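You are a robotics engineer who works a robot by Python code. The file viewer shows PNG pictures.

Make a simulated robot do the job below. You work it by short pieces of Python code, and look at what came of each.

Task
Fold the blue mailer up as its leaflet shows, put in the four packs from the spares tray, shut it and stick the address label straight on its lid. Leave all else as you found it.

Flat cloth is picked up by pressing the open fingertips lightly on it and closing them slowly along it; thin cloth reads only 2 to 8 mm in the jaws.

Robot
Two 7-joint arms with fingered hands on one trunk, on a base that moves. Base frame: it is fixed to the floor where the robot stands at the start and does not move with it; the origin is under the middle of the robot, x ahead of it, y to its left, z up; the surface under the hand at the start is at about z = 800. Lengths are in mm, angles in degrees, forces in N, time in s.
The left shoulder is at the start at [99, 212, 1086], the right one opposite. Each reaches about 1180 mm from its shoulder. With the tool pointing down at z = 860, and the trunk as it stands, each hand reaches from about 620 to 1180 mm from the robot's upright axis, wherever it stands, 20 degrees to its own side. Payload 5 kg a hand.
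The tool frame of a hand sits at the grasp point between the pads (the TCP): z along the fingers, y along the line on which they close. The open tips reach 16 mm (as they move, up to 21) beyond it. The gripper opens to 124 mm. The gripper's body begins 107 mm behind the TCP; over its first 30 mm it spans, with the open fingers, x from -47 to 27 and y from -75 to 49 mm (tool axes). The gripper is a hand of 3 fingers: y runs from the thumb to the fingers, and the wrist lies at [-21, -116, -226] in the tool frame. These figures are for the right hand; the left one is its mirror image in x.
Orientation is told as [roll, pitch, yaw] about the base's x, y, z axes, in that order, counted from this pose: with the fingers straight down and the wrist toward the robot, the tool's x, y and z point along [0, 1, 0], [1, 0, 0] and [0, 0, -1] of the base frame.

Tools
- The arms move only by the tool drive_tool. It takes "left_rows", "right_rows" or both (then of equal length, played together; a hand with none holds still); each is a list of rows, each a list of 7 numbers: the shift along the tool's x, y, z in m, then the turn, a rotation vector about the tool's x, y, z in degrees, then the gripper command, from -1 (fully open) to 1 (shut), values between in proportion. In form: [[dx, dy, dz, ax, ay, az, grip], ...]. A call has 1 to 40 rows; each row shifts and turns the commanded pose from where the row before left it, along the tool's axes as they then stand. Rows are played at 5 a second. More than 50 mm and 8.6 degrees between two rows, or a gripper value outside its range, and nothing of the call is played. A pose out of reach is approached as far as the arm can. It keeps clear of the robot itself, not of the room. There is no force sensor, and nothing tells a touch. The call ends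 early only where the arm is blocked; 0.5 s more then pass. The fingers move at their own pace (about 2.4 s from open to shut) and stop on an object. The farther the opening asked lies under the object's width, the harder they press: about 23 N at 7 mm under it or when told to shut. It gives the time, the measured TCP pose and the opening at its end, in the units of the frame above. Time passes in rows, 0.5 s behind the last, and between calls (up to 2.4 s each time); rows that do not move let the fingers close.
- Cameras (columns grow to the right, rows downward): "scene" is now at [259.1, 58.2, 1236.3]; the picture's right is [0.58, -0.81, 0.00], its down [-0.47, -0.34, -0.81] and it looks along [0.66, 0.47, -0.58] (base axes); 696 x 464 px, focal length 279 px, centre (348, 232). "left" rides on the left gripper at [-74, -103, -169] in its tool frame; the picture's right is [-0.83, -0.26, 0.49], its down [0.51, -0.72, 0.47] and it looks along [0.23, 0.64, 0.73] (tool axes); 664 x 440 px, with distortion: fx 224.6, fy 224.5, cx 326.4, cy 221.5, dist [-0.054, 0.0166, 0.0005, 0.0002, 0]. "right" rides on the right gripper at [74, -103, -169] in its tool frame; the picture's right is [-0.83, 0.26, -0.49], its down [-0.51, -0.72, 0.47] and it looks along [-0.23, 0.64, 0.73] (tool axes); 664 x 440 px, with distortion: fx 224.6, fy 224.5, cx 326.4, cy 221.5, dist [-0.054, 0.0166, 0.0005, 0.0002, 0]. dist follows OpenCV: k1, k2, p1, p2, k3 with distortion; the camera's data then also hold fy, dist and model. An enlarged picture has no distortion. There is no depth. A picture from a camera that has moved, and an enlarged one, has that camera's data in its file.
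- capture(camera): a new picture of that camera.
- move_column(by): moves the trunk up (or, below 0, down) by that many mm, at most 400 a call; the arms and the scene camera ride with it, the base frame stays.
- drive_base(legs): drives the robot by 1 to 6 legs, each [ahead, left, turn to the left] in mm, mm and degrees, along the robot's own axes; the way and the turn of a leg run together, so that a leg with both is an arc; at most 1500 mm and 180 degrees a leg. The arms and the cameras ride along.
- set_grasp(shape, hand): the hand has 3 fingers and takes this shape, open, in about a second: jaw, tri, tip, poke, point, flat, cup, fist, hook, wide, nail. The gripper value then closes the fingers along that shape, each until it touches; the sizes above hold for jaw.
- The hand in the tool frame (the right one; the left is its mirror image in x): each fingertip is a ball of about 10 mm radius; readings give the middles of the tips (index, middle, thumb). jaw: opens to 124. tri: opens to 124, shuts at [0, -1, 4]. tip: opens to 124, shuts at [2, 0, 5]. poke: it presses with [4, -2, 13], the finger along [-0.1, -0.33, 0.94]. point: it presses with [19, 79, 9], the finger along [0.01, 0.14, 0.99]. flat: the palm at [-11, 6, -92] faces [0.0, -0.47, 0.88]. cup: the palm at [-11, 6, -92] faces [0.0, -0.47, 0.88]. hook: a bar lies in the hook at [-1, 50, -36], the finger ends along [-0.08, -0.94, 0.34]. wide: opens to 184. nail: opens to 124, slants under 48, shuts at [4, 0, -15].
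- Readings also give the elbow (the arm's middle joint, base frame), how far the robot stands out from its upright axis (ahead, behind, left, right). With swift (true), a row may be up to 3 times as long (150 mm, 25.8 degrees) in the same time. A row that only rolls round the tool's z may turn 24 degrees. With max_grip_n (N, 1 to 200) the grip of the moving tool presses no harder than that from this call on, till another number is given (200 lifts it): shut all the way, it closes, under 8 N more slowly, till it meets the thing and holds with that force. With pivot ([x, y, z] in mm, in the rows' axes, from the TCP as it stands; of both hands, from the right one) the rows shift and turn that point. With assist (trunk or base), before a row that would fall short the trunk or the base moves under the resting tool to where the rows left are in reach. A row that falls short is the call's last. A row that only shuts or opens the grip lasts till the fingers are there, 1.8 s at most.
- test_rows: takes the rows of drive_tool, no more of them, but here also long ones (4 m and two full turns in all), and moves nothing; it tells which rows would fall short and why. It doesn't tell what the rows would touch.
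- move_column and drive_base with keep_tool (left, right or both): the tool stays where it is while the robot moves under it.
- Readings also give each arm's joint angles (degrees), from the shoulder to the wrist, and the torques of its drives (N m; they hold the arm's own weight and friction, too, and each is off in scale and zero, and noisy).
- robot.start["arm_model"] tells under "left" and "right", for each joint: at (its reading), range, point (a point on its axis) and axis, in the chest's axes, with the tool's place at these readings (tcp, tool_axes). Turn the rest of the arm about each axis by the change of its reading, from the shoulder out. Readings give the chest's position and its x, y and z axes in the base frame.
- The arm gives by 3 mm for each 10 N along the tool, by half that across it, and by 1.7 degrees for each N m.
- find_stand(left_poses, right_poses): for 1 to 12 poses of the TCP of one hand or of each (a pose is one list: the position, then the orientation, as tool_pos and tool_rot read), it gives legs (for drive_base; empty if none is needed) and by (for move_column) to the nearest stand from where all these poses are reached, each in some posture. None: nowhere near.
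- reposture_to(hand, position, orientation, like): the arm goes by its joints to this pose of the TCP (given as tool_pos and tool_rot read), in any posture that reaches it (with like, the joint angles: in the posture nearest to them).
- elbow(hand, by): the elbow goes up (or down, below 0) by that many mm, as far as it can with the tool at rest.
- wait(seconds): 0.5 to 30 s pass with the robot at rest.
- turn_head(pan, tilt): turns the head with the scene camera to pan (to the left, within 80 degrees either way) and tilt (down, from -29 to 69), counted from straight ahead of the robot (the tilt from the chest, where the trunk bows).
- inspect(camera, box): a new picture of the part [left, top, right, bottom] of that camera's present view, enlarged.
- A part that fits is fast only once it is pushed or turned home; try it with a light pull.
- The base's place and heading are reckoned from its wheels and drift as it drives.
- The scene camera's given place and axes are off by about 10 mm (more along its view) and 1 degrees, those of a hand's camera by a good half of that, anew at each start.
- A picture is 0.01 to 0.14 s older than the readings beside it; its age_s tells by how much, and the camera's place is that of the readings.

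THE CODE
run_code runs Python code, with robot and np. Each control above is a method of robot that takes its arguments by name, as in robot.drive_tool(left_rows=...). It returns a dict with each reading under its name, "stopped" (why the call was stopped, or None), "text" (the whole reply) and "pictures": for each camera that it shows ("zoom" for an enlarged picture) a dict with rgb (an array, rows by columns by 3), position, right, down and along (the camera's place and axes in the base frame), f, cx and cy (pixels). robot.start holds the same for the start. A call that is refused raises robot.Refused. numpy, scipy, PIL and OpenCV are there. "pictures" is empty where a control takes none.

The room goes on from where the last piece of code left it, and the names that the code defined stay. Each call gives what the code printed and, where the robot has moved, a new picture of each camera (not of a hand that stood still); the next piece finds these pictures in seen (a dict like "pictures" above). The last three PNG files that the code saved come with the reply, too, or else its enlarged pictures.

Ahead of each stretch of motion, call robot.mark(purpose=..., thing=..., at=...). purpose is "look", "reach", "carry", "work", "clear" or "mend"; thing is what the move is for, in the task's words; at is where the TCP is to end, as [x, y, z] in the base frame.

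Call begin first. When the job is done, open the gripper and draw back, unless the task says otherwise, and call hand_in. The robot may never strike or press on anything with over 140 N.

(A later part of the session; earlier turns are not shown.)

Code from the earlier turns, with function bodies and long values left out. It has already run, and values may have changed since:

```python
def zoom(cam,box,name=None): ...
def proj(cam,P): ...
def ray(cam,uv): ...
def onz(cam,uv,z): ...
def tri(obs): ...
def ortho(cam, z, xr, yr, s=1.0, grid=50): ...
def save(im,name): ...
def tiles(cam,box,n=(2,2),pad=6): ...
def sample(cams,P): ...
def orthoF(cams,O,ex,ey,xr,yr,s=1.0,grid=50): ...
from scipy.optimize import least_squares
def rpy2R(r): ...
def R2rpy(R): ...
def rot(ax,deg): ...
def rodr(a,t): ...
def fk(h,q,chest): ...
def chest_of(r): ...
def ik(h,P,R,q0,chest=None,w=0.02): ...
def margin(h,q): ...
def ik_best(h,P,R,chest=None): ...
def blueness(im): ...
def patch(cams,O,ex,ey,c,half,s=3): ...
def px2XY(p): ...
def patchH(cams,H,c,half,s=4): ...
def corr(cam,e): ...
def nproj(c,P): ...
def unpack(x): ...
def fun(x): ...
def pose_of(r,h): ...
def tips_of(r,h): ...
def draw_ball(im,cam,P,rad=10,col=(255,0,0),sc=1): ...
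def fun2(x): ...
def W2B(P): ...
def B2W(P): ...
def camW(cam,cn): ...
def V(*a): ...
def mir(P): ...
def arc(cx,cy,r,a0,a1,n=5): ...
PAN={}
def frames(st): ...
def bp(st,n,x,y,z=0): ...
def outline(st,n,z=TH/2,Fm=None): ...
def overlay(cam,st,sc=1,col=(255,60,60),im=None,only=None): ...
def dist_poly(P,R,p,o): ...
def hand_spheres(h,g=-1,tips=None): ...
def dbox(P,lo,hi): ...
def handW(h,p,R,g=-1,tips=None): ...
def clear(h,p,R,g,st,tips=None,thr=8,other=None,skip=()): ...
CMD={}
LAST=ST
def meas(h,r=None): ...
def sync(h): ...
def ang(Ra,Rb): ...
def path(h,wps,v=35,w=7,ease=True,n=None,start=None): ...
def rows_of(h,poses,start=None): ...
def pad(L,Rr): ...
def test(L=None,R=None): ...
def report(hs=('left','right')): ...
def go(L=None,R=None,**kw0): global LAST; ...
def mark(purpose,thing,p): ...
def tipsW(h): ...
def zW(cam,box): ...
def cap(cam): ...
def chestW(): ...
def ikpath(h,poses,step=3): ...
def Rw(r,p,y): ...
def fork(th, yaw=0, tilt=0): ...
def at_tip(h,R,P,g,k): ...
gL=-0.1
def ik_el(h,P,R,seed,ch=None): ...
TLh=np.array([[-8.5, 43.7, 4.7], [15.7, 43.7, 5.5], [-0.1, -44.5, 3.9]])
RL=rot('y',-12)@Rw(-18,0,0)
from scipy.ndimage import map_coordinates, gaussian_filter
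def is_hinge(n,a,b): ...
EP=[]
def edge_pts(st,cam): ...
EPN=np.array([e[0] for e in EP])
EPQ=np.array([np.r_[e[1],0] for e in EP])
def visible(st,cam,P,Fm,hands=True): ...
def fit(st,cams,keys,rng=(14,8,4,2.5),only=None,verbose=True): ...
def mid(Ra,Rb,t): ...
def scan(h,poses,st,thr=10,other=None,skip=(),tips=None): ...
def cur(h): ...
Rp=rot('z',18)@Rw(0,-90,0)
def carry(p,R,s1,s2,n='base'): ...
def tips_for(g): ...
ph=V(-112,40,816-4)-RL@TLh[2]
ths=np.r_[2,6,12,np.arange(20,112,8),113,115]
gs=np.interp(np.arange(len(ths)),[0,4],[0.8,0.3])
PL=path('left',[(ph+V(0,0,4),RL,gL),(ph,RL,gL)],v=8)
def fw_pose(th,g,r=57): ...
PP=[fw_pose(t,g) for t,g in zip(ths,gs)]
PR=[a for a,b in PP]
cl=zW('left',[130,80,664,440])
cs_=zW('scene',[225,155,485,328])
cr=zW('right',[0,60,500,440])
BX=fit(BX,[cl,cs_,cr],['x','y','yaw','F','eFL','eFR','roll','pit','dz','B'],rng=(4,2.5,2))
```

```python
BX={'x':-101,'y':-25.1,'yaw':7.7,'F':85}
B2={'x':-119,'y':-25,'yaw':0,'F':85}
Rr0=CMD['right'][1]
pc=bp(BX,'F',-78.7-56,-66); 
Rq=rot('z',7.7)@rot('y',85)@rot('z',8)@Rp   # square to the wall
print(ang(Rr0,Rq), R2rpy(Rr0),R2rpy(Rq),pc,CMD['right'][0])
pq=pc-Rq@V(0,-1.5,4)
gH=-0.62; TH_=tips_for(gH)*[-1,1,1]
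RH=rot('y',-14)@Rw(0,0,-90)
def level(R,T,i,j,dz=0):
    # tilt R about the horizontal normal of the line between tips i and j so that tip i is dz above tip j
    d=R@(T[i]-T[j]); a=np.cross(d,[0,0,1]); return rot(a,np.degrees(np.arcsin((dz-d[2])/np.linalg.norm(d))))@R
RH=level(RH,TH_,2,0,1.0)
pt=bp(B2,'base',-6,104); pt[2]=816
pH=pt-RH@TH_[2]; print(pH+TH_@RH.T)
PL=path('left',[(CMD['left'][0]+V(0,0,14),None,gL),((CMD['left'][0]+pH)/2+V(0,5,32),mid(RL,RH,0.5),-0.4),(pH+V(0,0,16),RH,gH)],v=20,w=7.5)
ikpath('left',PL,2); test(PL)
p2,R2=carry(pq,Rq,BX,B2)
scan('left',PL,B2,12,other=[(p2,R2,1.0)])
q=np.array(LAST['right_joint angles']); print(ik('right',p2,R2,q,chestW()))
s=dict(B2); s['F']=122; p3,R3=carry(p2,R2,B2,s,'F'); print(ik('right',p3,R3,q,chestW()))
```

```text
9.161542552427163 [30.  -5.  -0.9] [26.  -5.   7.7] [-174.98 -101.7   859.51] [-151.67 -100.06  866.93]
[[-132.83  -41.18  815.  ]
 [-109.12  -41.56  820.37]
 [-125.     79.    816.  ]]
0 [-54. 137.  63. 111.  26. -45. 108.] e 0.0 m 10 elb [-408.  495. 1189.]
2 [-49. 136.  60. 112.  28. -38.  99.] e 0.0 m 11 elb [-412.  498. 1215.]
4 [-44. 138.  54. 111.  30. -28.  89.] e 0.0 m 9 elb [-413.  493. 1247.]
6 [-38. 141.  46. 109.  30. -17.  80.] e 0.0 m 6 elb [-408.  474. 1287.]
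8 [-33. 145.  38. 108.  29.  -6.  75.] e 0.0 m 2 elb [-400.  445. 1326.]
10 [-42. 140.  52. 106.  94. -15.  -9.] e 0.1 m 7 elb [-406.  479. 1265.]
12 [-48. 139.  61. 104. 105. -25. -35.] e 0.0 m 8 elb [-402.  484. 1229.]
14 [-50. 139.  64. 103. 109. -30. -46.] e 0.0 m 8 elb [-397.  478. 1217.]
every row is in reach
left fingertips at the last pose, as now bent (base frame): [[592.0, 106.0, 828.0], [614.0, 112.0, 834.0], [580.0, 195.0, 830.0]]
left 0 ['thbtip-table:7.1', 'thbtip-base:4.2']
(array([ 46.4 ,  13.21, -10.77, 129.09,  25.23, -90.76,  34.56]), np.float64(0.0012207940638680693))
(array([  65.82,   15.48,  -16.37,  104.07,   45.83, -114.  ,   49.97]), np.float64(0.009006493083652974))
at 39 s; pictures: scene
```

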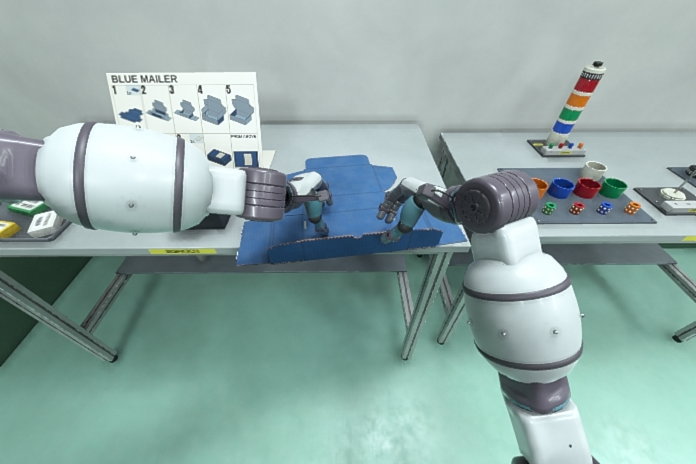

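```python
mark('mend','blue mailer',p2)
PR=path('right',[(pq,Rq,1.0)],n=4,ease=False); PR=[(p,R,g) for (p,R,_),g in zip(PR,[0.5,0.7,0.9,1.0])]+[(pq,Rq,1.0)]
go(R=PR,max_grip_n=12)
if LAST['right_opening']<8:
    PR=cur('right')*3+path('right',[(p2,R2,1.0)],v=5,w=2)
    go(PL,PR)
cl=zW('left',[130,0,664,440]); cs_=zW('scene',[225,155,485,328]); cr=zW('right',[0,60,500,440])
BX=fit(B2,[cl,cs_,cr],['x','y','yaw','F'],rng=(16,12,8,4,2.5))
save(overlay(cs_,BX),'a.png'); print(tipsW('left'))
```

```text
t 41.1
right W [-174.8 -103.3  864.3] err [-1.2  0.   1.1] aerr 0.2 open 16.0 tips [[8.3, 7.9, 5.5], [-14.6, 8.2, 5.1], [0.2, -34.4, 3.7]] 
   q [49.8, 15.4, -8.9, 123.1, 35.0, -88.6, 27.4] tq [38.14, 4.23, 5.72, 15.37, 0.0, 2.38, -0.07] elb [-597. -356.  746.]
{'x': -101.2, 'y': -25.6, 'yaw': 7.8, 'F': 76.1} n 517 med 0.49
[[ -24.75   32.89  836.61]
 [ -22.8    55.32  829.18]
 [-111.69   41.06  818.06]]
at 42 s; pictures: scene, right, a.png
```

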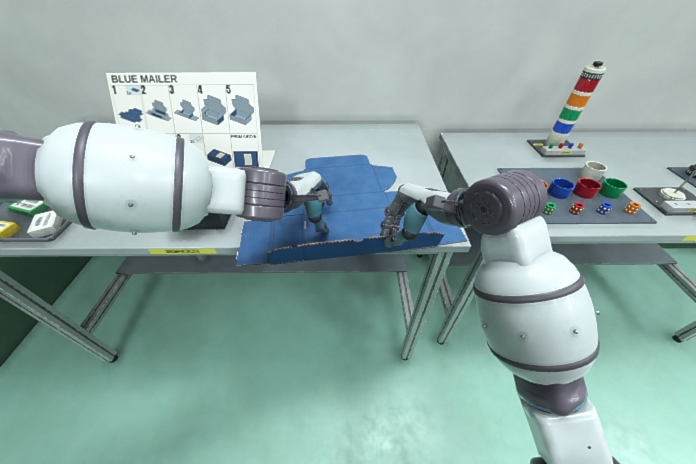

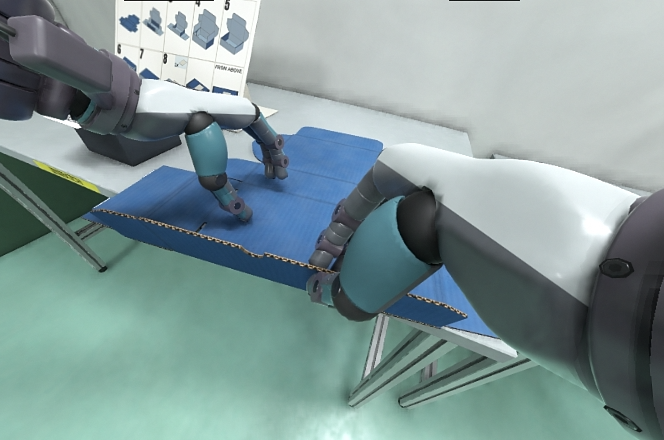

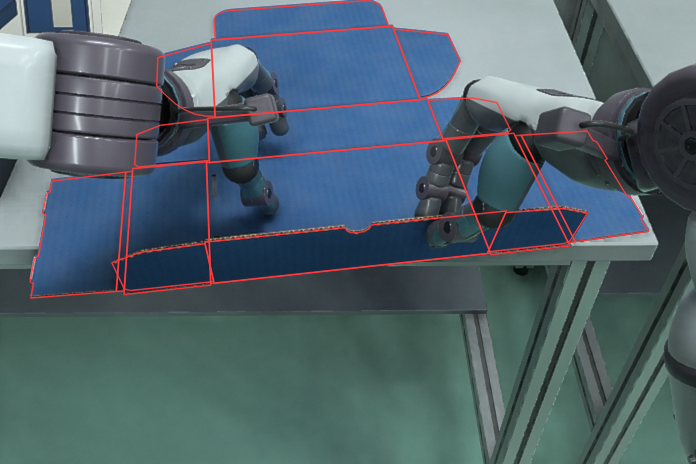

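```python
save(zoom('right',[280,220,390,320])['rgb'],'a.png'); save(zoom('scene',[350,190,440,260])['rgb'],'b.png')
print(clear('right',*meas('right'),1,BX,tips=LAST['right_fingertips'],thr=15))
r=robot.capture(camera='right'); print(r['text'])
```

```text
['midtip-F:4.9']
taken
at 42 s; pictures: a.png, b.png
```

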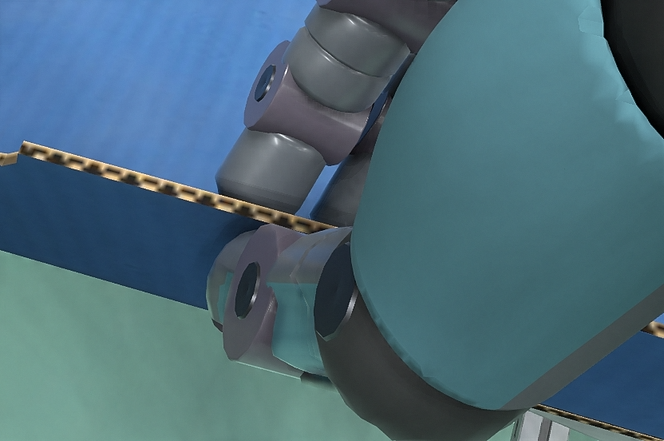

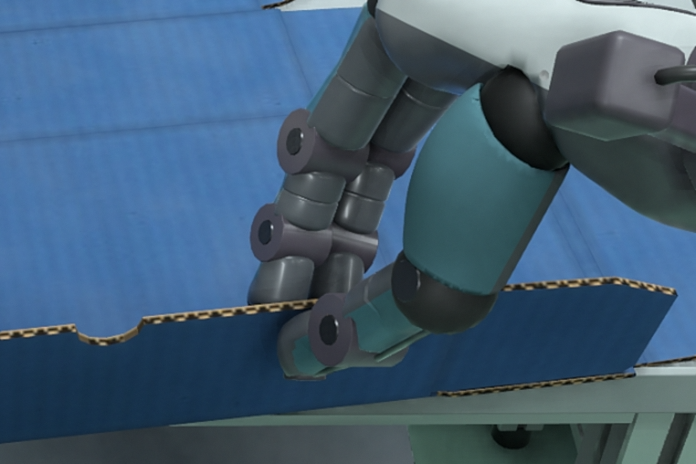

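```python
go(R=cur('right')*2)
cl=zW('left',[130,0,664,440]); cs_=zW('scene',[225,155,485,328]); cr=zW('right',[0,60,500,440])
BX=fit(BX,[cl,cs_,cr],['x','y','yaw','F'])
print(clear('right',*meas('right'),1,BX,tips=LAST['right_fingertips'],thr=15))
```

```text
t 42.4
right W [-174.9 -105.   865.4] err [-1.4 -1.7  2.2] aerr 0.2 open 0.0 tips [[7.9, -2.1, 2.3], [-15.3, 0.9, 3.7], [1.7, -20.0, 3.3]] 
   q [49.8, 15.4, -8.8, 123.1, 35.1, -88.7, 27.4] tq [36.24, 5.4, 2.94, 13.98, -0.14, 1.55, 0.03] elb [-594. -356.  745.]
{'x': -101.2, 'y': -25.7, 'yaw': 7.8, 'F': 75.4} n 530 med 0.58
['thb-F:-5.4']
at 42 s; pictures: scene, right, 156_zoom.png, 157_zoom.png, 158_zoom.png
```

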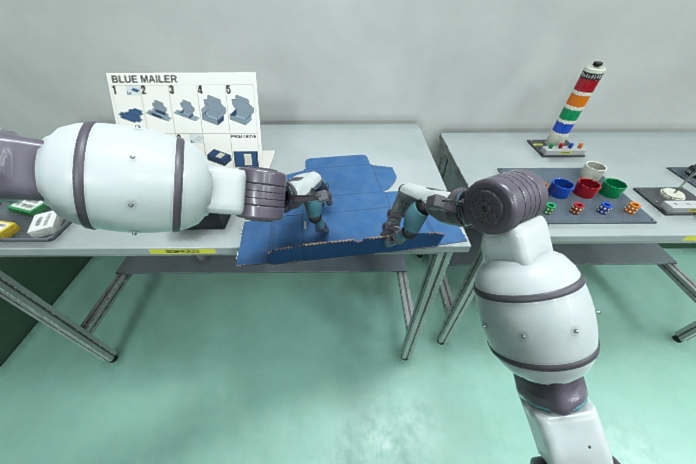

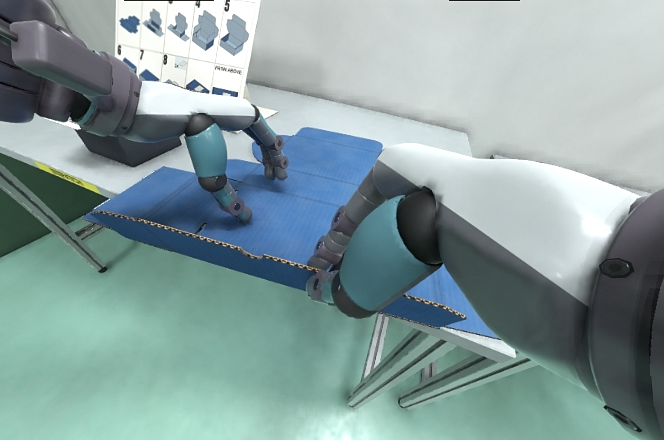

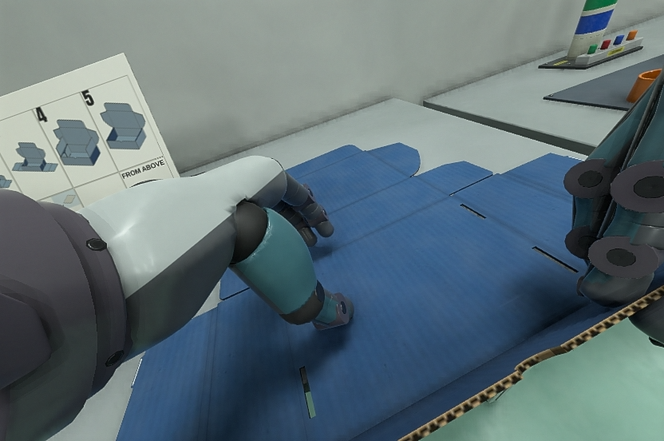

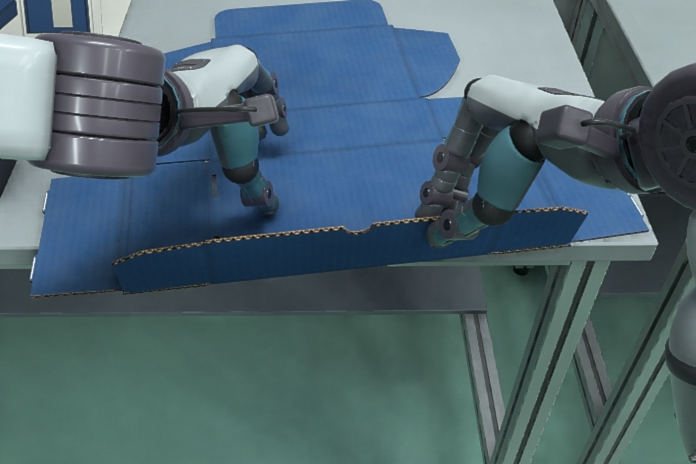

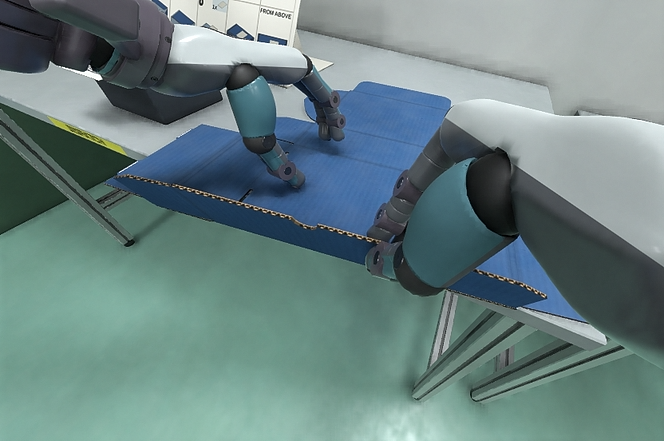

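```python
B2['F']=BX['F']
p2,R2=carry(*CMD['right'],BX,B2)
mark('mend','blue mailer',p2)
PR=cur('right')*3+path('right',[(p2,R2,1.0)],v=5,w=2)
go(PL,PR)
def look(st,keys,sb=[225,155,485,328],lb=[130,0,664,440],rb=[0,0,534,440],rng=(12,8,4,2.5),show='s',only=None):
    global cl,cs_,cr
    cl=zW('left',lb); cr=zW('right',rb); cs_=zW('scene',sb)
    st=fit(st,[cl,cs_,cr],keys,rng=rng,only=only) if keys else st
    for k,c in (('l',cl),('r',cr),('s',cs_)):
        if k in show: save(overlay(c,st),'v_'+k+'.png')
    return st
BX=look(B2,['x','y','yaw','F']); print(tipsW('left'))
```

```text
t 47.6
left W [-127.8   18.9  834.7] err [-2.1  0.2 -1.5] aerr 0.2 open 101.0 tips [[-7.7, 59.0, 5.1], [16.4, 59.7, 4.8], [0.1, -61.0, 4.3]] 
   q [-51.0, 138.9, 65.7, 102.8, 107.5, -31.2, -45.2] tq [49.61, 3.1, 20.23, 1.15, 0.5, 0.98, 0.47] elb [-396.  481. 1208.]
right W [-201.8  -91.6  864. ] err [-0.6  0.4  0.8] aerr 0.1 open 0.0 tips [[8.3, -2.9, 3.0], [-15.9, 1.9, 4.4], [2.1, -20.9, 3.3]] 
   q [46.6, 13.3, -10.8, 129.5, 25.3, -91.0, 34.9] tq [34.84, 4.61, 4.12, 15.35, 0.22, 1.84, -0.27] elb [-617. -337.  734.]
{'x': -112.8, 'y': -21.4, 'yaw': 2.6, 'F': 69.9} n 483 med 0.77
[[-134.14  -40.22  829.36]
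 [-110.79  -40.79  835.38]
 [-126.69   79.8   829.06]]
at 48 s; pictures: scene, right, left, v_s.png
```

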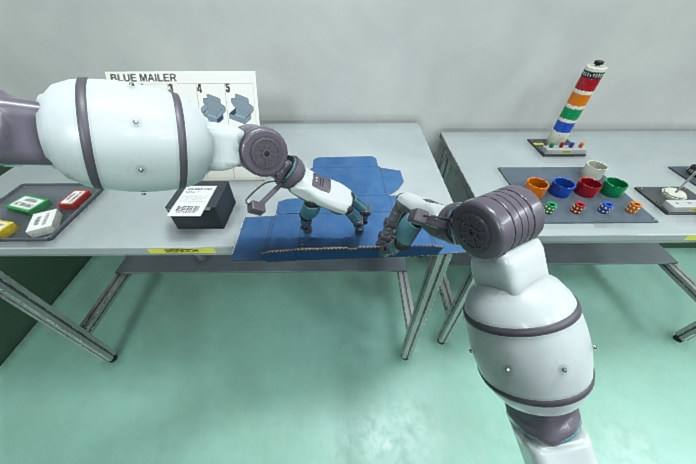

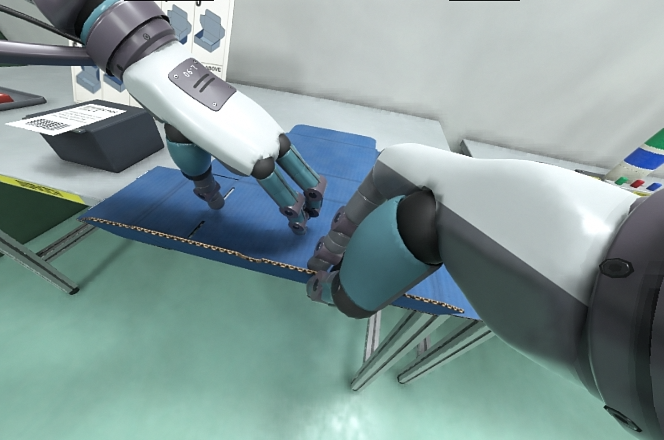

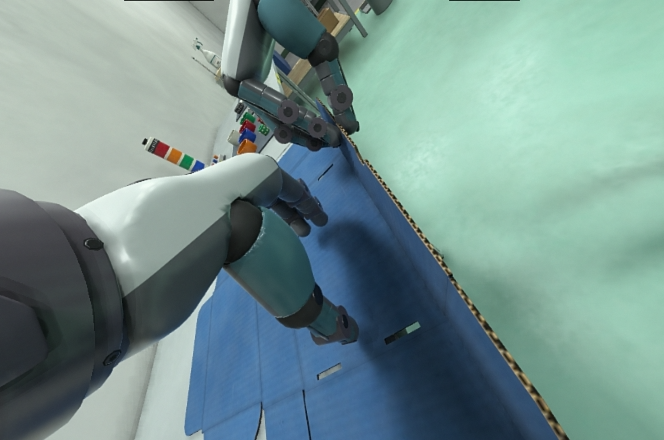

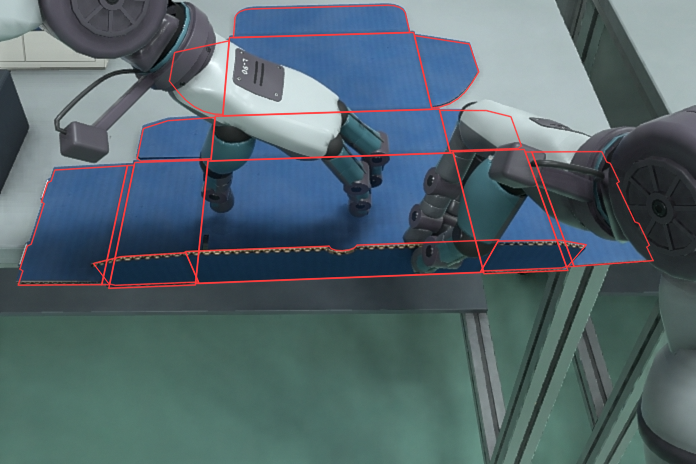

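```python
B2={'x':-120,'y':-24,'yaw':-0.8,'F':BX['F']}
p2,R2=carry(*CMD['right'],BX,B2)
mark('mend','blue mailer',p2)
PR=path('right',[(p2,R2,1.0)],v=4,w=1.2,ease=False)
pH=CMD['left'][0]+V(3,0,-16-5)
PL=cur('left')*2+path('left',[(pH+V(0,0,6),RH,gH),(pH,RH,gH)],v=7,ease=False)+[(pH,RH,gH)]
go(PL,PR); print(tipsW('left'))
BX=look(B2,['x','y','yaw','F'])
T=tipsW('right'); R_,p_=frames(BX)['F']; print((T-p_)@R_)
```

```text
t 49.2
left W [-124.    17.7  817.6] err [-1.3 -0.9  2.4] aerr 0.4 open 101.3 tips [[-7.8, 59.8, 5.2], [16.4, 59.7, 4.8], [0.1, -61.0, 4.3]] 
   q [-52.1, 139.6, 65.2, 101.9, 107.0, -30.3, -45.6] tq [43.23, 1.89, 13.54, 0.22, -0.2, 0.3, 0.12] elb [-394.  477. 1202.]
right W [-213.5  -89.2  863.4] err [-1.   0.1  0.2] aerr 0.3 open 0.0 tips [[8.3, -2.9, 3.0], [-15.9, 1.9, 4.4], [2.1, -20.9, 3.3]] 
   q [45.1, 12.4, -11.9, 131.8, 20.7, -91.7, 37.8] tq [34.54, 3.61, 4.97, 17.64, -0.03, 2.02, -0.13] elb [-633. -328.  727.]
[[-130.18  -42.23  812.07]
 [-106.76  -41.92  818.15]
 [-123.08   78.63  812.06]]
{'x': -119.9, 'y': -22.4, 'yaw': -0.5, 'F': 69.1} n 479 med 0.71
[[-141.08  -58.65    5.87]
 [-128.75  -80.06    6.15]
 [-143.17  -63.08  -12.53]]
at 49 s; pictures: scene, right, left, v_s.png
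```

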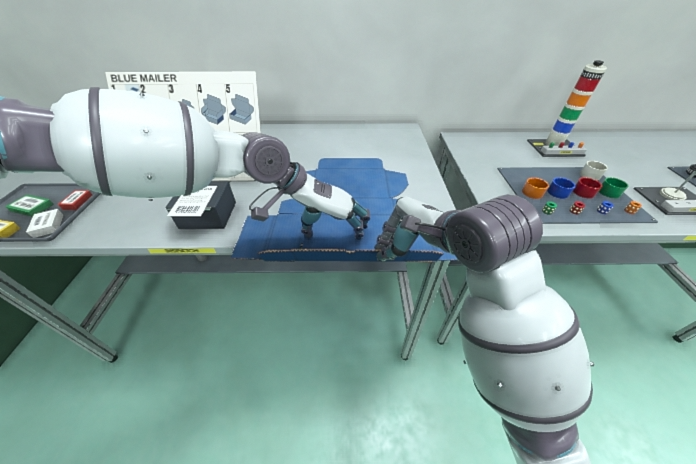

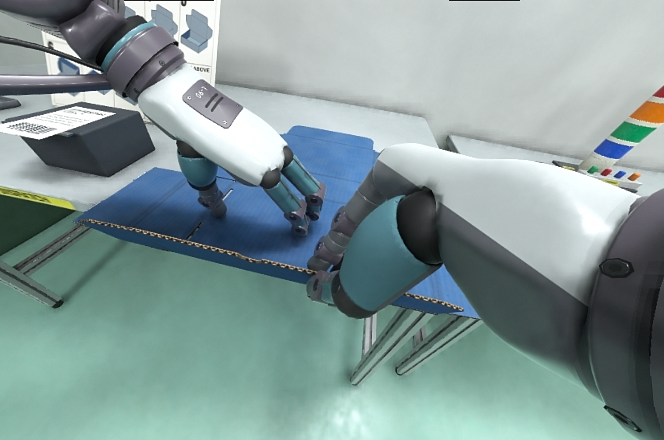

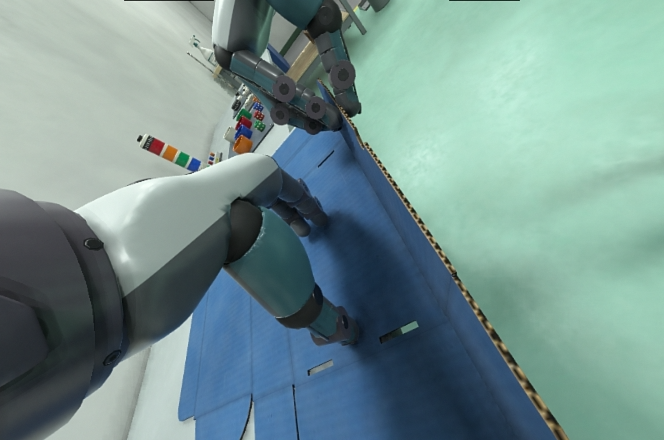

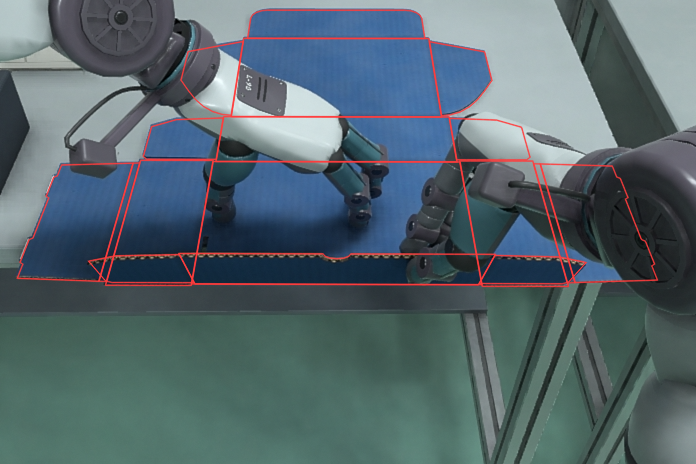

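```python
def about(st,n,dth,P):
    s=dict(st); s[n]=st.get(n,0)+dth; return carry(P,np.eye(3),st,s,n)[0]
p0,Rr0=CMD['right']; loc=V(0,-10,3.5); G0=p0+Rr0@loc
PR=[]
for d in [3,8,14,20,26,30.5,33]:
    R=rot('y',d*0.6)@Rr0; PR.append((about(BX,'F',d,G0)-R@loc,R,1.0))
pH=CMD['left'][0]+V(0,0,-2); PL=[(pH,RH,gH)]
s=dict(BX); s['F']=102
scan('right',PR[-1:],s,10,other=PL); test(PL,PR)
mark('work','front wall of the blue mailer',PR[-1][0]); go(PL,PR)
BX=look(s,['x','y','yaw','F'],show='sl')
```

```text
right 0 ['thb-F:-10.1']
every row is in reach
left fingertips at the last pose, as now bent (base frame): [[598.0, 91.0, 805.0], [621.0, 98.0, 811.0], [578.0, 211.0, 806.0]]
right fingertips at the last pose, as now bent (base frame): [[558.0, 42.0, 865.0], [563.0, 22.0, 852.0], [541.0, 33.0, 867.0]]
t 51.1
left W [-123.2   18.7  818.4] err [-0.5  0.   5.2] aerr 0.6 open 99.7 tips [[-7.8, 59.8, 5.2], [16.4, 59.7, 4.8], [-0.4, -61.0, 2.8]] 
   q [-52.2, 139.7, 64.8, 101.8, 106.3, -29.7, -45.1] tq [40.66, 2.65, 11.77, 1.76, 0.0, -0.19, 0.18] elb [-390.  476. 1203.]
right W [-179.4  -90.6  864.4] err [-1.7 -1.   1.2] aerr 0.4 open 0.0 tips [[8.3, -2.9, 3.0], [-16.3, 1.1, 4.7], [1.1, -20.4, 2.6]] 
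   q [58.4, 15.4, -15.1, 118.1, 34.0, -105.8, 47.5] tq [46.16, 3.31, 7.65, 15.38, -0.25, 2.71, 0.17] elb [-536. -351.  778.]
{'x': -118.2, 'y': -21.8, 'yaw': -0.2, 'F': 95.3} n 534 med 0.62
at 51 s; pictures: scene, right, v_l.png, v_s.png
```

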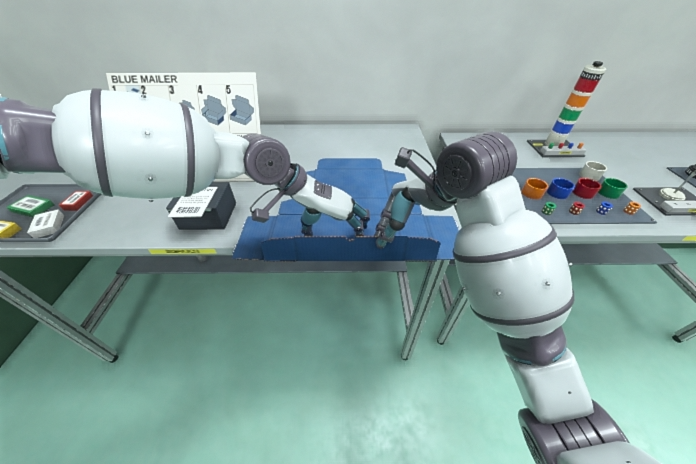

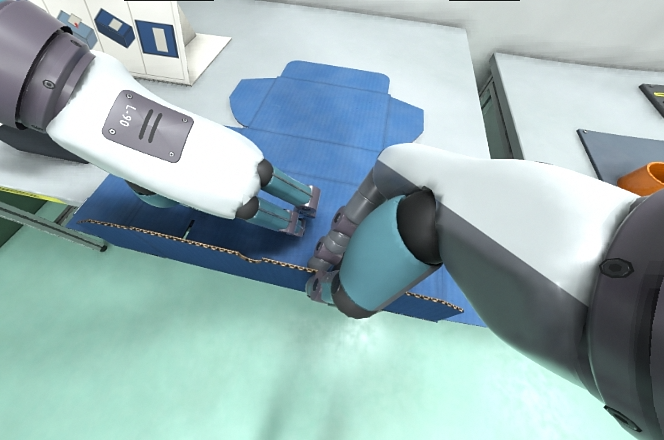

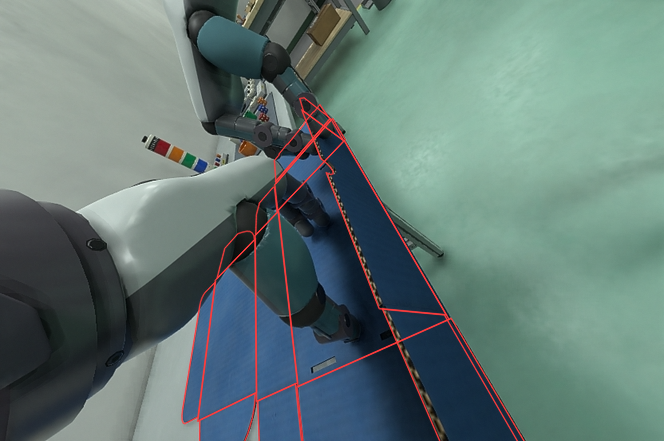

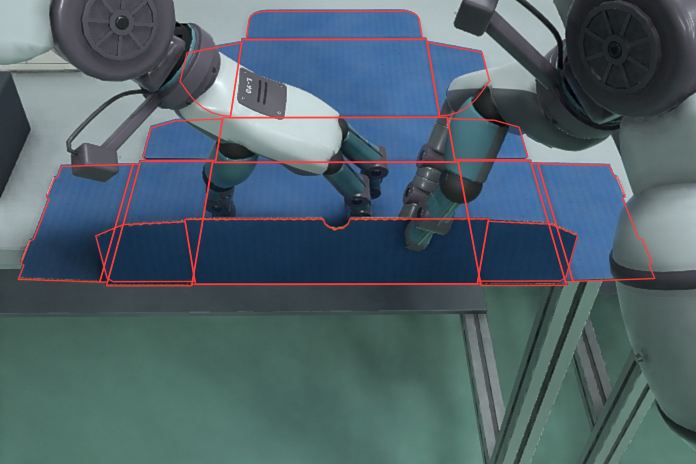

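```python
p0,Rr0=CMD['right']; G0=p0+Rr0@loc
PR=[]
for d in [4,8,9.5]:
    R=rot('y',d*0.3)@Rr0; PR.append((about(BX,'F',d,G0)-R@loc,R,1.0))
s=dict(BX); s['F']=104
PO=[(PR[-1][0]+V(-10,-2,2),PR[-1][1],0.45)]
scan('right',PR[-1:]+PO,s,14,other=cur('left'))
go(R=PR); BX=look(s,['x','y','yaw','F'],show='')
mark('clear','front wall of the blue mailer',PO[-1][0])
go(R=[(PR[-1][0]+V(-4,-1,1),PR[-1][1],0.45)]+PO*3)
s['F']=93; BX=look(s,['x','y','yaw','F'],show='sl')
print(clear('right',*meas('right'),1,BX,tips=LAST['right_fingertips'],thr=15))
```

```text
right 0 ['thb-F:-10.8']
right 1 ['thb-F:8.6']
t 52.3
right W [-169.9  -89.6  861.3] err [-1.7 -0.   0.9] aerr 0.2 open 0.0 tips [[7.5, -1.3, 3.2], [-16.7, 0.0, 3.8], [1.1, -20.4, 2.6]] 
   q [61.6, 18.9, -18.7, 114.9, 38.5, -104.9, 51.3] tq [50.73, 2.88, 8.84, 13.21, -0.34, 2.95, 0.01] elb [-515. -376.  796.]
{'x': -118.1, 'y': -21.8, 'yaw': -0.2, 'F': 104.7} n 560 med 0.51
t 54.3
right W [-178.5  -91.3  864.4] err [-0.3  0.3  2. ] aerr 0.3 open 43.8 tips [[7.9, 28.1, 5.5], [-15.8, 26.6, 5.5], [1.0, -38.8, 3.5]] 
   q [62.1, 22.4, -21.2, 116.4, 41.3, -103.1, 54.6] tq [47.0, 6.29, 9.42, 14.17, -0.09, 1.55, -0.2] elb [-519. -403.  809.]
{'x': -117.8, 'y': -21.7, 'yaw': -0.2, 'F': 88.0} n 539 med 0.45
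['thb-F:0.8']
at 55 s; pictures: scene, right, v_l.png, v_s.png
```

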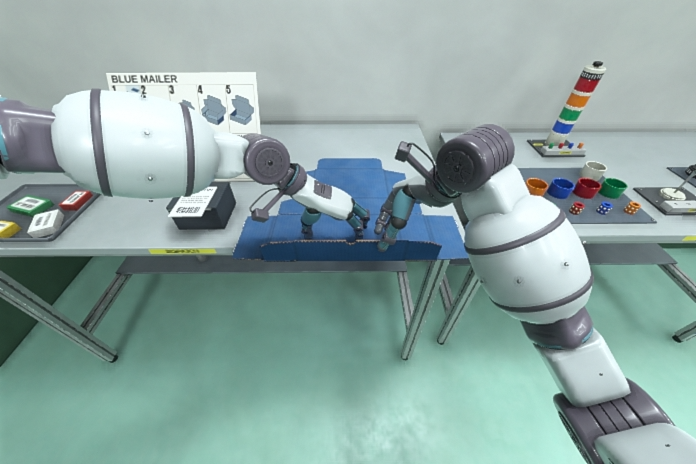

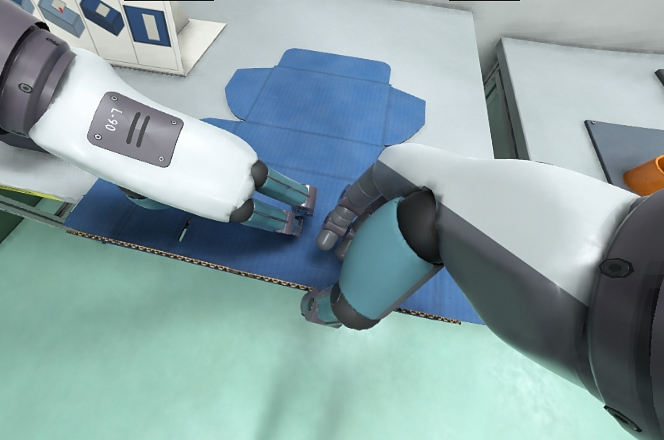

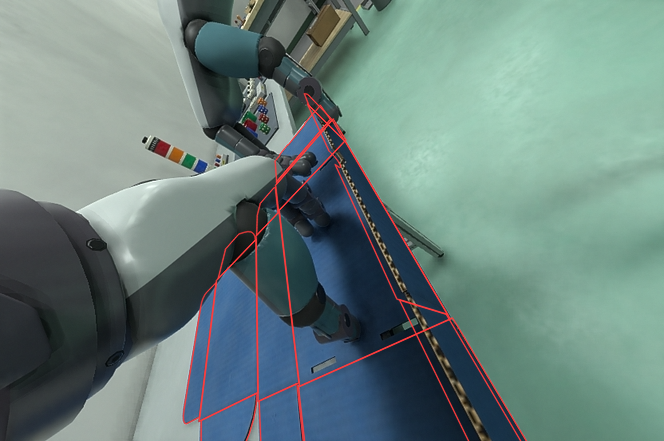

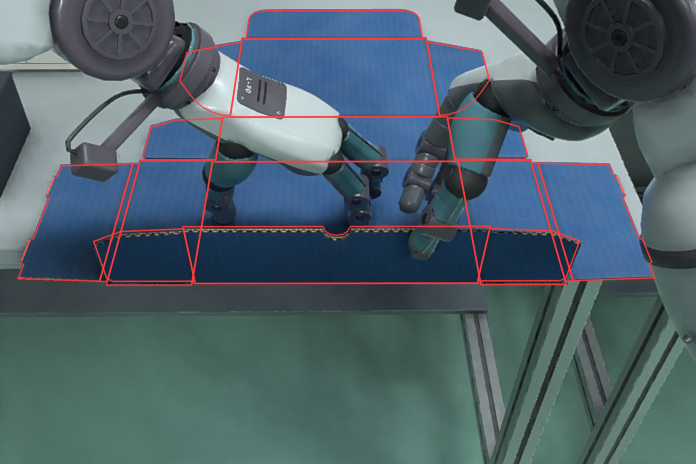

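```python
def _area(o): o=np.array(o); return np.sum(o[:,0]*np.roll(o[:,1],-1)-o[:,1]*np.roll(o[:,0],-1))
EPO=np.array([np.r_[np.sign(_area(PAN[e[0]][3]))*V(e[2][1],-e[2][0]),0] for e in EP]); EPH=np.array([e[3] is not None for e in EP])
def blue2(im):
    f=im.astype(np.float32); s=f.sum(-1)+8
    return np.clip(((f[...,2]-f[...,0])/s-0.04)/0.2,0,1)
def fit(st,cams,keys,rng=(14,8,4,2.5),only=None,verbose=True):
    st=dict(st); feats=[]
    for c in cams:
        g=np.log(c['rgb'].astype(float).mean(-1)+12); feats.append((gaussian_filter(blue2(c['rgb']),0.7),gaussian_filter(g,0.8)))
    for rg in rng:
        M=[]
        for c,(bl,gr) in zip(cams,feats):
            P,D,Fm=edge_pts(st,c); vis=visible(st,c,P,Fm)
            Rr=np.array([Fm[n][0] for n in EPN]); pp=np.array([Fm[n][1] for n in EPN]); Ow=np.einsum('nij,nj->ni',Rr,EPO)
            vis&=np.array([(e[3] is None or abs(st.get(e[3],0))>25) and (only is None or e[0] in only) for e in EP])
            uv=proj(c,P); t=proj(c,P+D)-uv; t/=np.linalg.norm(t,axis=1,keepdims=True)+1e-9; nn=np.c_[-t[:,1],t[:,0]]
            sc=c['f']/((P-c['position'])@c['along']); H,W=bl.shape
            o2=((proj(c,P+Ow)-uv)*nn).sum(1); nn*=np.sign(o2)[:,None]; vis&=np.abs(o2)>0.12*sc
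            vis&=(uv[:,0]>4)&(uv[:,0]<W-4)&(uv[:,1]>4)&(uv[:,1]<H-4); idx=np.where(vis)[0]
            if len(idx)==0: continue
            s=np.linspace(-1,1,61)[None]*rg*sc[idx,None]; Q=uv[idx,None]+s[...,None]*nn[idx,None]-0.5
            def dv(im): return (map_coordinates(im,[Q[...,1]+nn[idx,1,None],Q[...,0]+nn[idx,0,None]],order=1,mode='nearest')-map_coordinates(im,[Q[...,1]-nn[idx,1,None],Q[...,0]-nn[idx,0,None]],order=1,mode='nearest'))
            db=dv(bl); G=(np.maximum(-db,0)+0.3*np.abs(dv(gr))*(db<0.08))*np.exp(-0.4*np.linspace(-1,1,61)**2)[None]; k=G.argmax(1); ok=(G.max(1)>0.04)&(k>0)&(k<60)
            idx=idx[ok]; tgt=uv[idx]+s[ok,k[ok]][:,None]*nn[idx]
            zs=np.einsum('ni,ni->n',P[idx]-pp[idx],Rr[idx][:,:,2])
            M.append((c,idx,tgt,nn[idx],sc[idx],zs))
        x0=np.array([st.get(k,0) for k in keys],float)
        def f(x):
            s2=dict(st); s2.update(zip(keys,x)); Fm=frames(s2); out=[]
            Rr=np.array([Fm[n][0] for n in EPN]); pp=np.array([Fm[n][1] for n in EPN])
            for c,idx,tgt,nn,sc,zs in M:
                q=EPQ[idx].copy(); q[:,2]=zs; P=np.einsum('nij,nj->ni',Rr[idx],q)+pp[idx]
                out.append(((proj(c,P)-tgt)*nn).sum(1)/sc)
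            return np.r_[np.concatenate(out),0.03*(x-x0)]
        s=least_squares(f,x0,loss='cauchy',f_scale=max(0.7,rg/5)); st.update({k:round(float(v),1) for k,v in zip(keys,s.x)})
    if verbose: print({k:st[k] for k in keys},'n',len(s.fun),'med',np.median(np.abs(s.fun)).round(2))
    return st
BX=fit(BX,[cl,cs_,cr],['x','y','yaw','F'])
p0,Rr0=CMD['right']
go(R=path('right',[(p0+V(-14,0,3),Rr0,0.3)],v=7,ease=False)+[(p0+V(-14,0,3),Rr0,0.3)])
BX=look(BX,['x','y','yaw','F'],show='l')
print(clear('right',*meas('right'),1,BX,tips=LAST['right_fingertips'],thr=25))
```

```text
{'x': -117.7, 'y': -21.6, 'yaw': -0.2, 'F': 84.2} n 451 med 0.44
t 56.0
right W [-193.3  -92.   866.5] err [-1.2 -0.4  1.1] aerr 0.1 open 43.8 tips [[8.7, 30.8, 4.7], [-15.8, 31.5, 4.9], [-0.1, -32.0, 2.8]] 
   q [61.9, 24.0, -22.2, 118.4, 42.7, -103.1, 56.8] tq [46.79, 6.57, 8.9, 12.44, 0.01, 1.32, -0.11] elb [-519. -416.  811.]
{'x': -117.6, 'y': -21.7, 'yaw': -0.1, 'F': 76.3} n 373 med 0.45
['thb-F:-3.0']
at 56 s; pictures: scene, right, v_l.png
```

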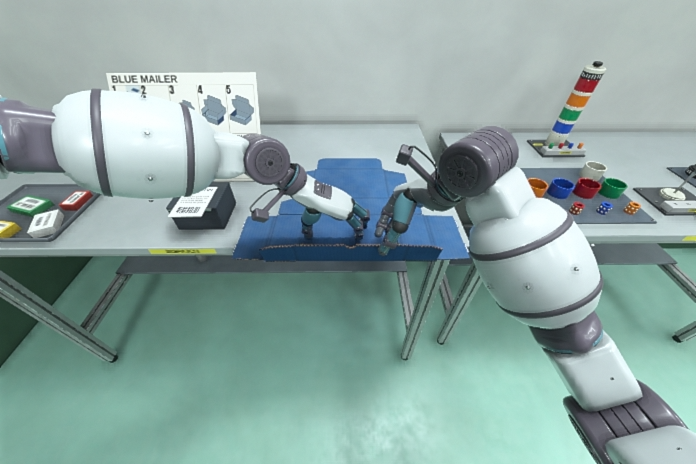

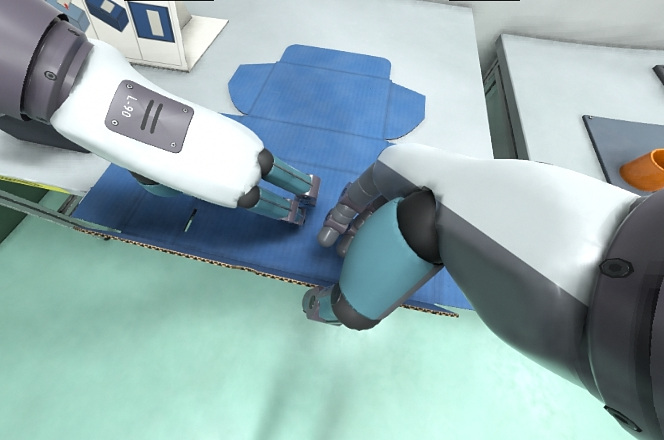

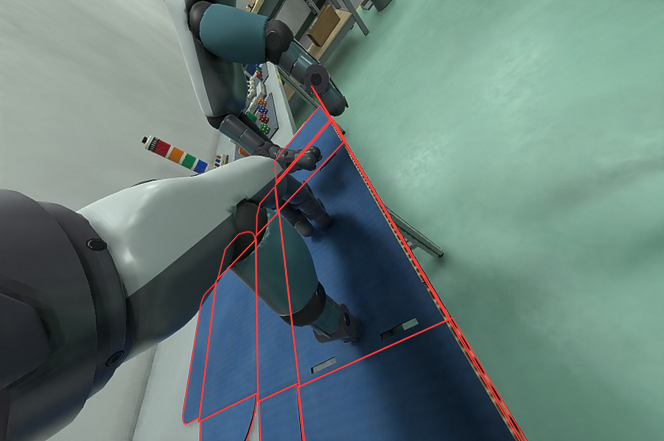

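```python
p0,Rr0=CMD['right']
q=(p0+V(-20,-2,0),Rr0,-0.4)
go(R=path('right',[q],n=4,ease=False)+[q]*2)
s=dict(BX); s['F']=62
BX=look(s,['x','y','yaw','F'],show='ls',rng=(20,14,8,4,2.5))
print(clear('right',*meas('right'),1,BX,tips=LAST['right_fingertips'],thr=25))
```

```text
t 57.7
right W [-211.2  -93.3  866.6] err [0.9 0.3 1.2] aerr 0.1 open 88.9 tips [[7.5, 53.3, 5.4], [-16.3, 52.5, 4.6], [-0.8, -54.3, 4.2]] 
   q [61.1, 26.2, -23.1, 121.3, 44.2, -102.8, 59.3] tq [43.95, 6.07, 11.41, 12.71, -0.05, 1.43, -0.35] elb [-532. -430.  815.]
{'x': -117.5, 'y': -21.4, 'yaw': -0.2, 'F': 66.9} n 489 med 0.56
['thb-F:23.9']
at 58 s; pictures: scene, right, v_l.png, v_s.png
```

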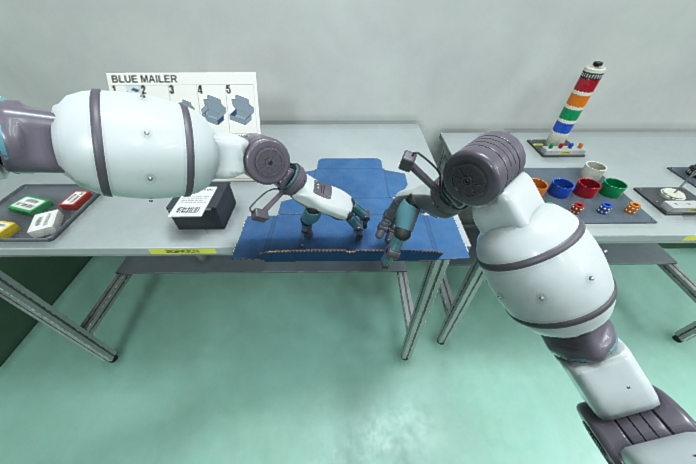

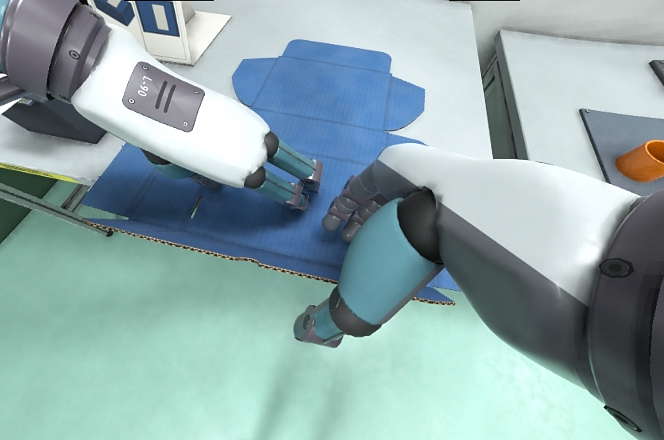

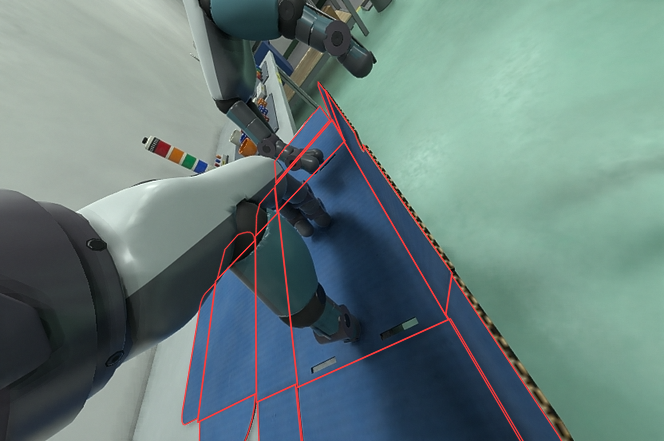

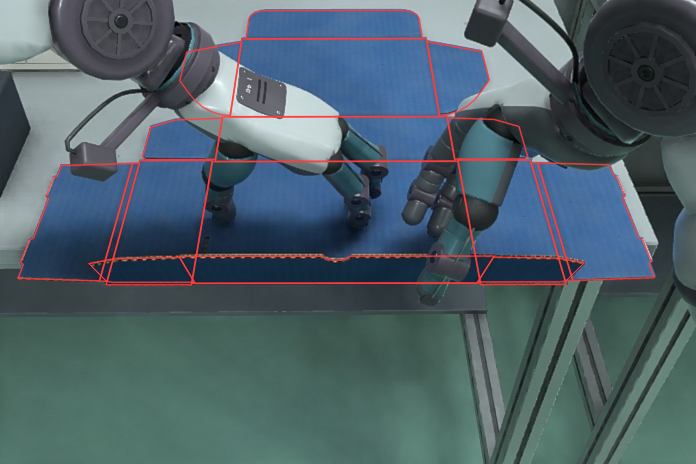

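```python
RAD=9.5
gR=-0.4
def fw2(th,R,y=-80,r=53):
    s=dict(BX); s['F']=th
    return (bp(s,'F',-78.7-r,y,-(RAD+1.45))-R@tips_for(gR)[2],R,gR),s
Rr0=CMD['right'][1]; Re=Rw(24,0,0); print(R2rpy(Rr0))
pH0=CMD['left'][0]; pH=pH0+V(40,4,0)
PL=path('left',[(pH0+V(4,0,13),RH,gH),(pH+V(-4,0,13),RH,gH),(pH,RH,gH)],v=12)
PRa=path('right',[fw2(52,mid(Rr0,Re,0.8))[0]],n=len(PL))
PP=[fw2(t,mid(Rr0,Re,min(1,0.8+0.05*(i+1)))) for i,t in enumerate([60,70,81,92,103,113,122,128,132,133])]
PR=[a for a,b in PP]
scan('right',PRa,BX,8,other=PL); scan('right',PR,[b for a,b in PP],14,other=PL[-1:]); scan('left',PL[-1:],PP[-1][1],25)
test(PL+[PL[-1]]*len(PR),PRa+PR)
```

```text
[24.59 17.61 -3.66]
right 2 ['thb-F:7.8']
right 3 ['thb-F:1.4']
right 4 ['thb-F:-4.2']
right 5 ['thb-F:-9.9']
right 6 ['thb-F:-11.7']
right 0 ['thb-F:-12.5']
right 1 ['thb-F:-13.1']
right 2 ['thb-F:-12.8']
right 3 ['thb-F:-8.1']
right 4 ['thb-F:-3.8']
right 5 ['thbtip-F:-1.5']
right 6 ['thbtip-F:-1.5']
right 7 ['thbtip-F:-1.5']
right 8 ['thbtip-F:-1.5']
right 9 ['thbtip-F:-1.5']
left 0 ['idxtip-table:-4.3', 'idxtip-base:-7.2', 'midtip-B:17.5', 'thbtip-oL:7.0']
every row is in reach
left fingertips at the last pose, as now bent (base frame): [[635.0, 104.0, 805.0], [659.0, 110.0, 811.0], [616.0, 224.0, 806.0]]
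right fingertips at the last pose, as now bent (base frame): [[676.0, 56.0, 852.0], [681.0, 35.0, 842.0], [574.0, 25.0, 850.0]]
at 58 s; pictures: scene
```

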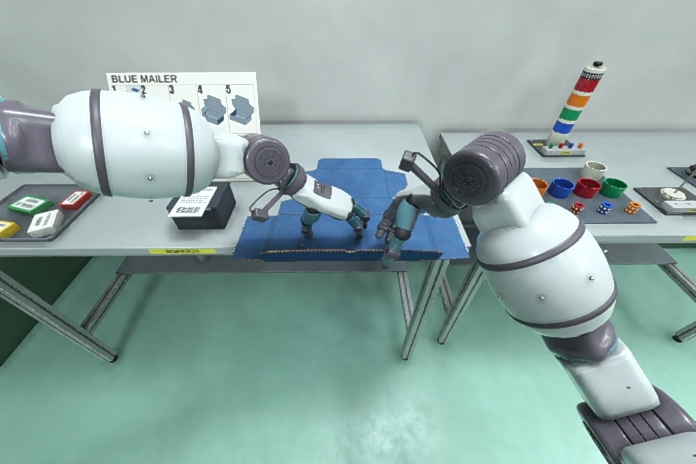

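```python
mark('work','blue mailer',PL[-1][0]); go(L=PL)
wp=[fw2(t,mid(Rr0,Re,f),r=r_)[0] for t,f,r_ in [(78,0.6,60),(100,0.9,55),(118,1,53),(128,1,53),(134,1,53)]]
PR=path('right',wp,v=10,w=4)
mark('work','front wall of the blue mailer',PR[-1][0]); go(R=PR)
s=dict(BX); s['F']=130
BX=look(s,['x','y','yaw','F'],show='ls')
```

```text
t 59.6
left W [-84.5  22.8 818.6] err [-1.8  0.1  5.4] aerr 0.6 open 101.5 tips [[-7.8, 60.2, 5.7], [16.4, 59.7, 4.8], [0.4, -61.7, 3.8]] 
   q [-55.4, 141.1, 68.8, 94.9, 112.6, -33.2, -53.6] tq [44.06, 2.35, 15.42, 0.39, -0.18, 0.7, 0.03] elb [-381.  467. 1181.]
t 62.6
right W [-114.9 -102.5  854.3] err [-1.   0.2  1.7] aerr 0.1 open 87.1 tips [[7.5, 53.3, 5.4], [-16.3, 52.5, 4.6], [-0.6, -54.6, 4.3]] 
   q [61.2, 27.0, -24.3, 114.3, 35.8, -83.2, 46.1] tq [44.07, 7.12, 11.14, 13.26, -0.8, 2.93, -0.06] elb [-532. -437.  815.]
{'x': -116.3, 'y': -23.9, 'yaw': 0.4, 'F': 125.6} n 583 med 0.61
at 63 s; pictures: scene, right, left, v_l.png, v_s.png
```

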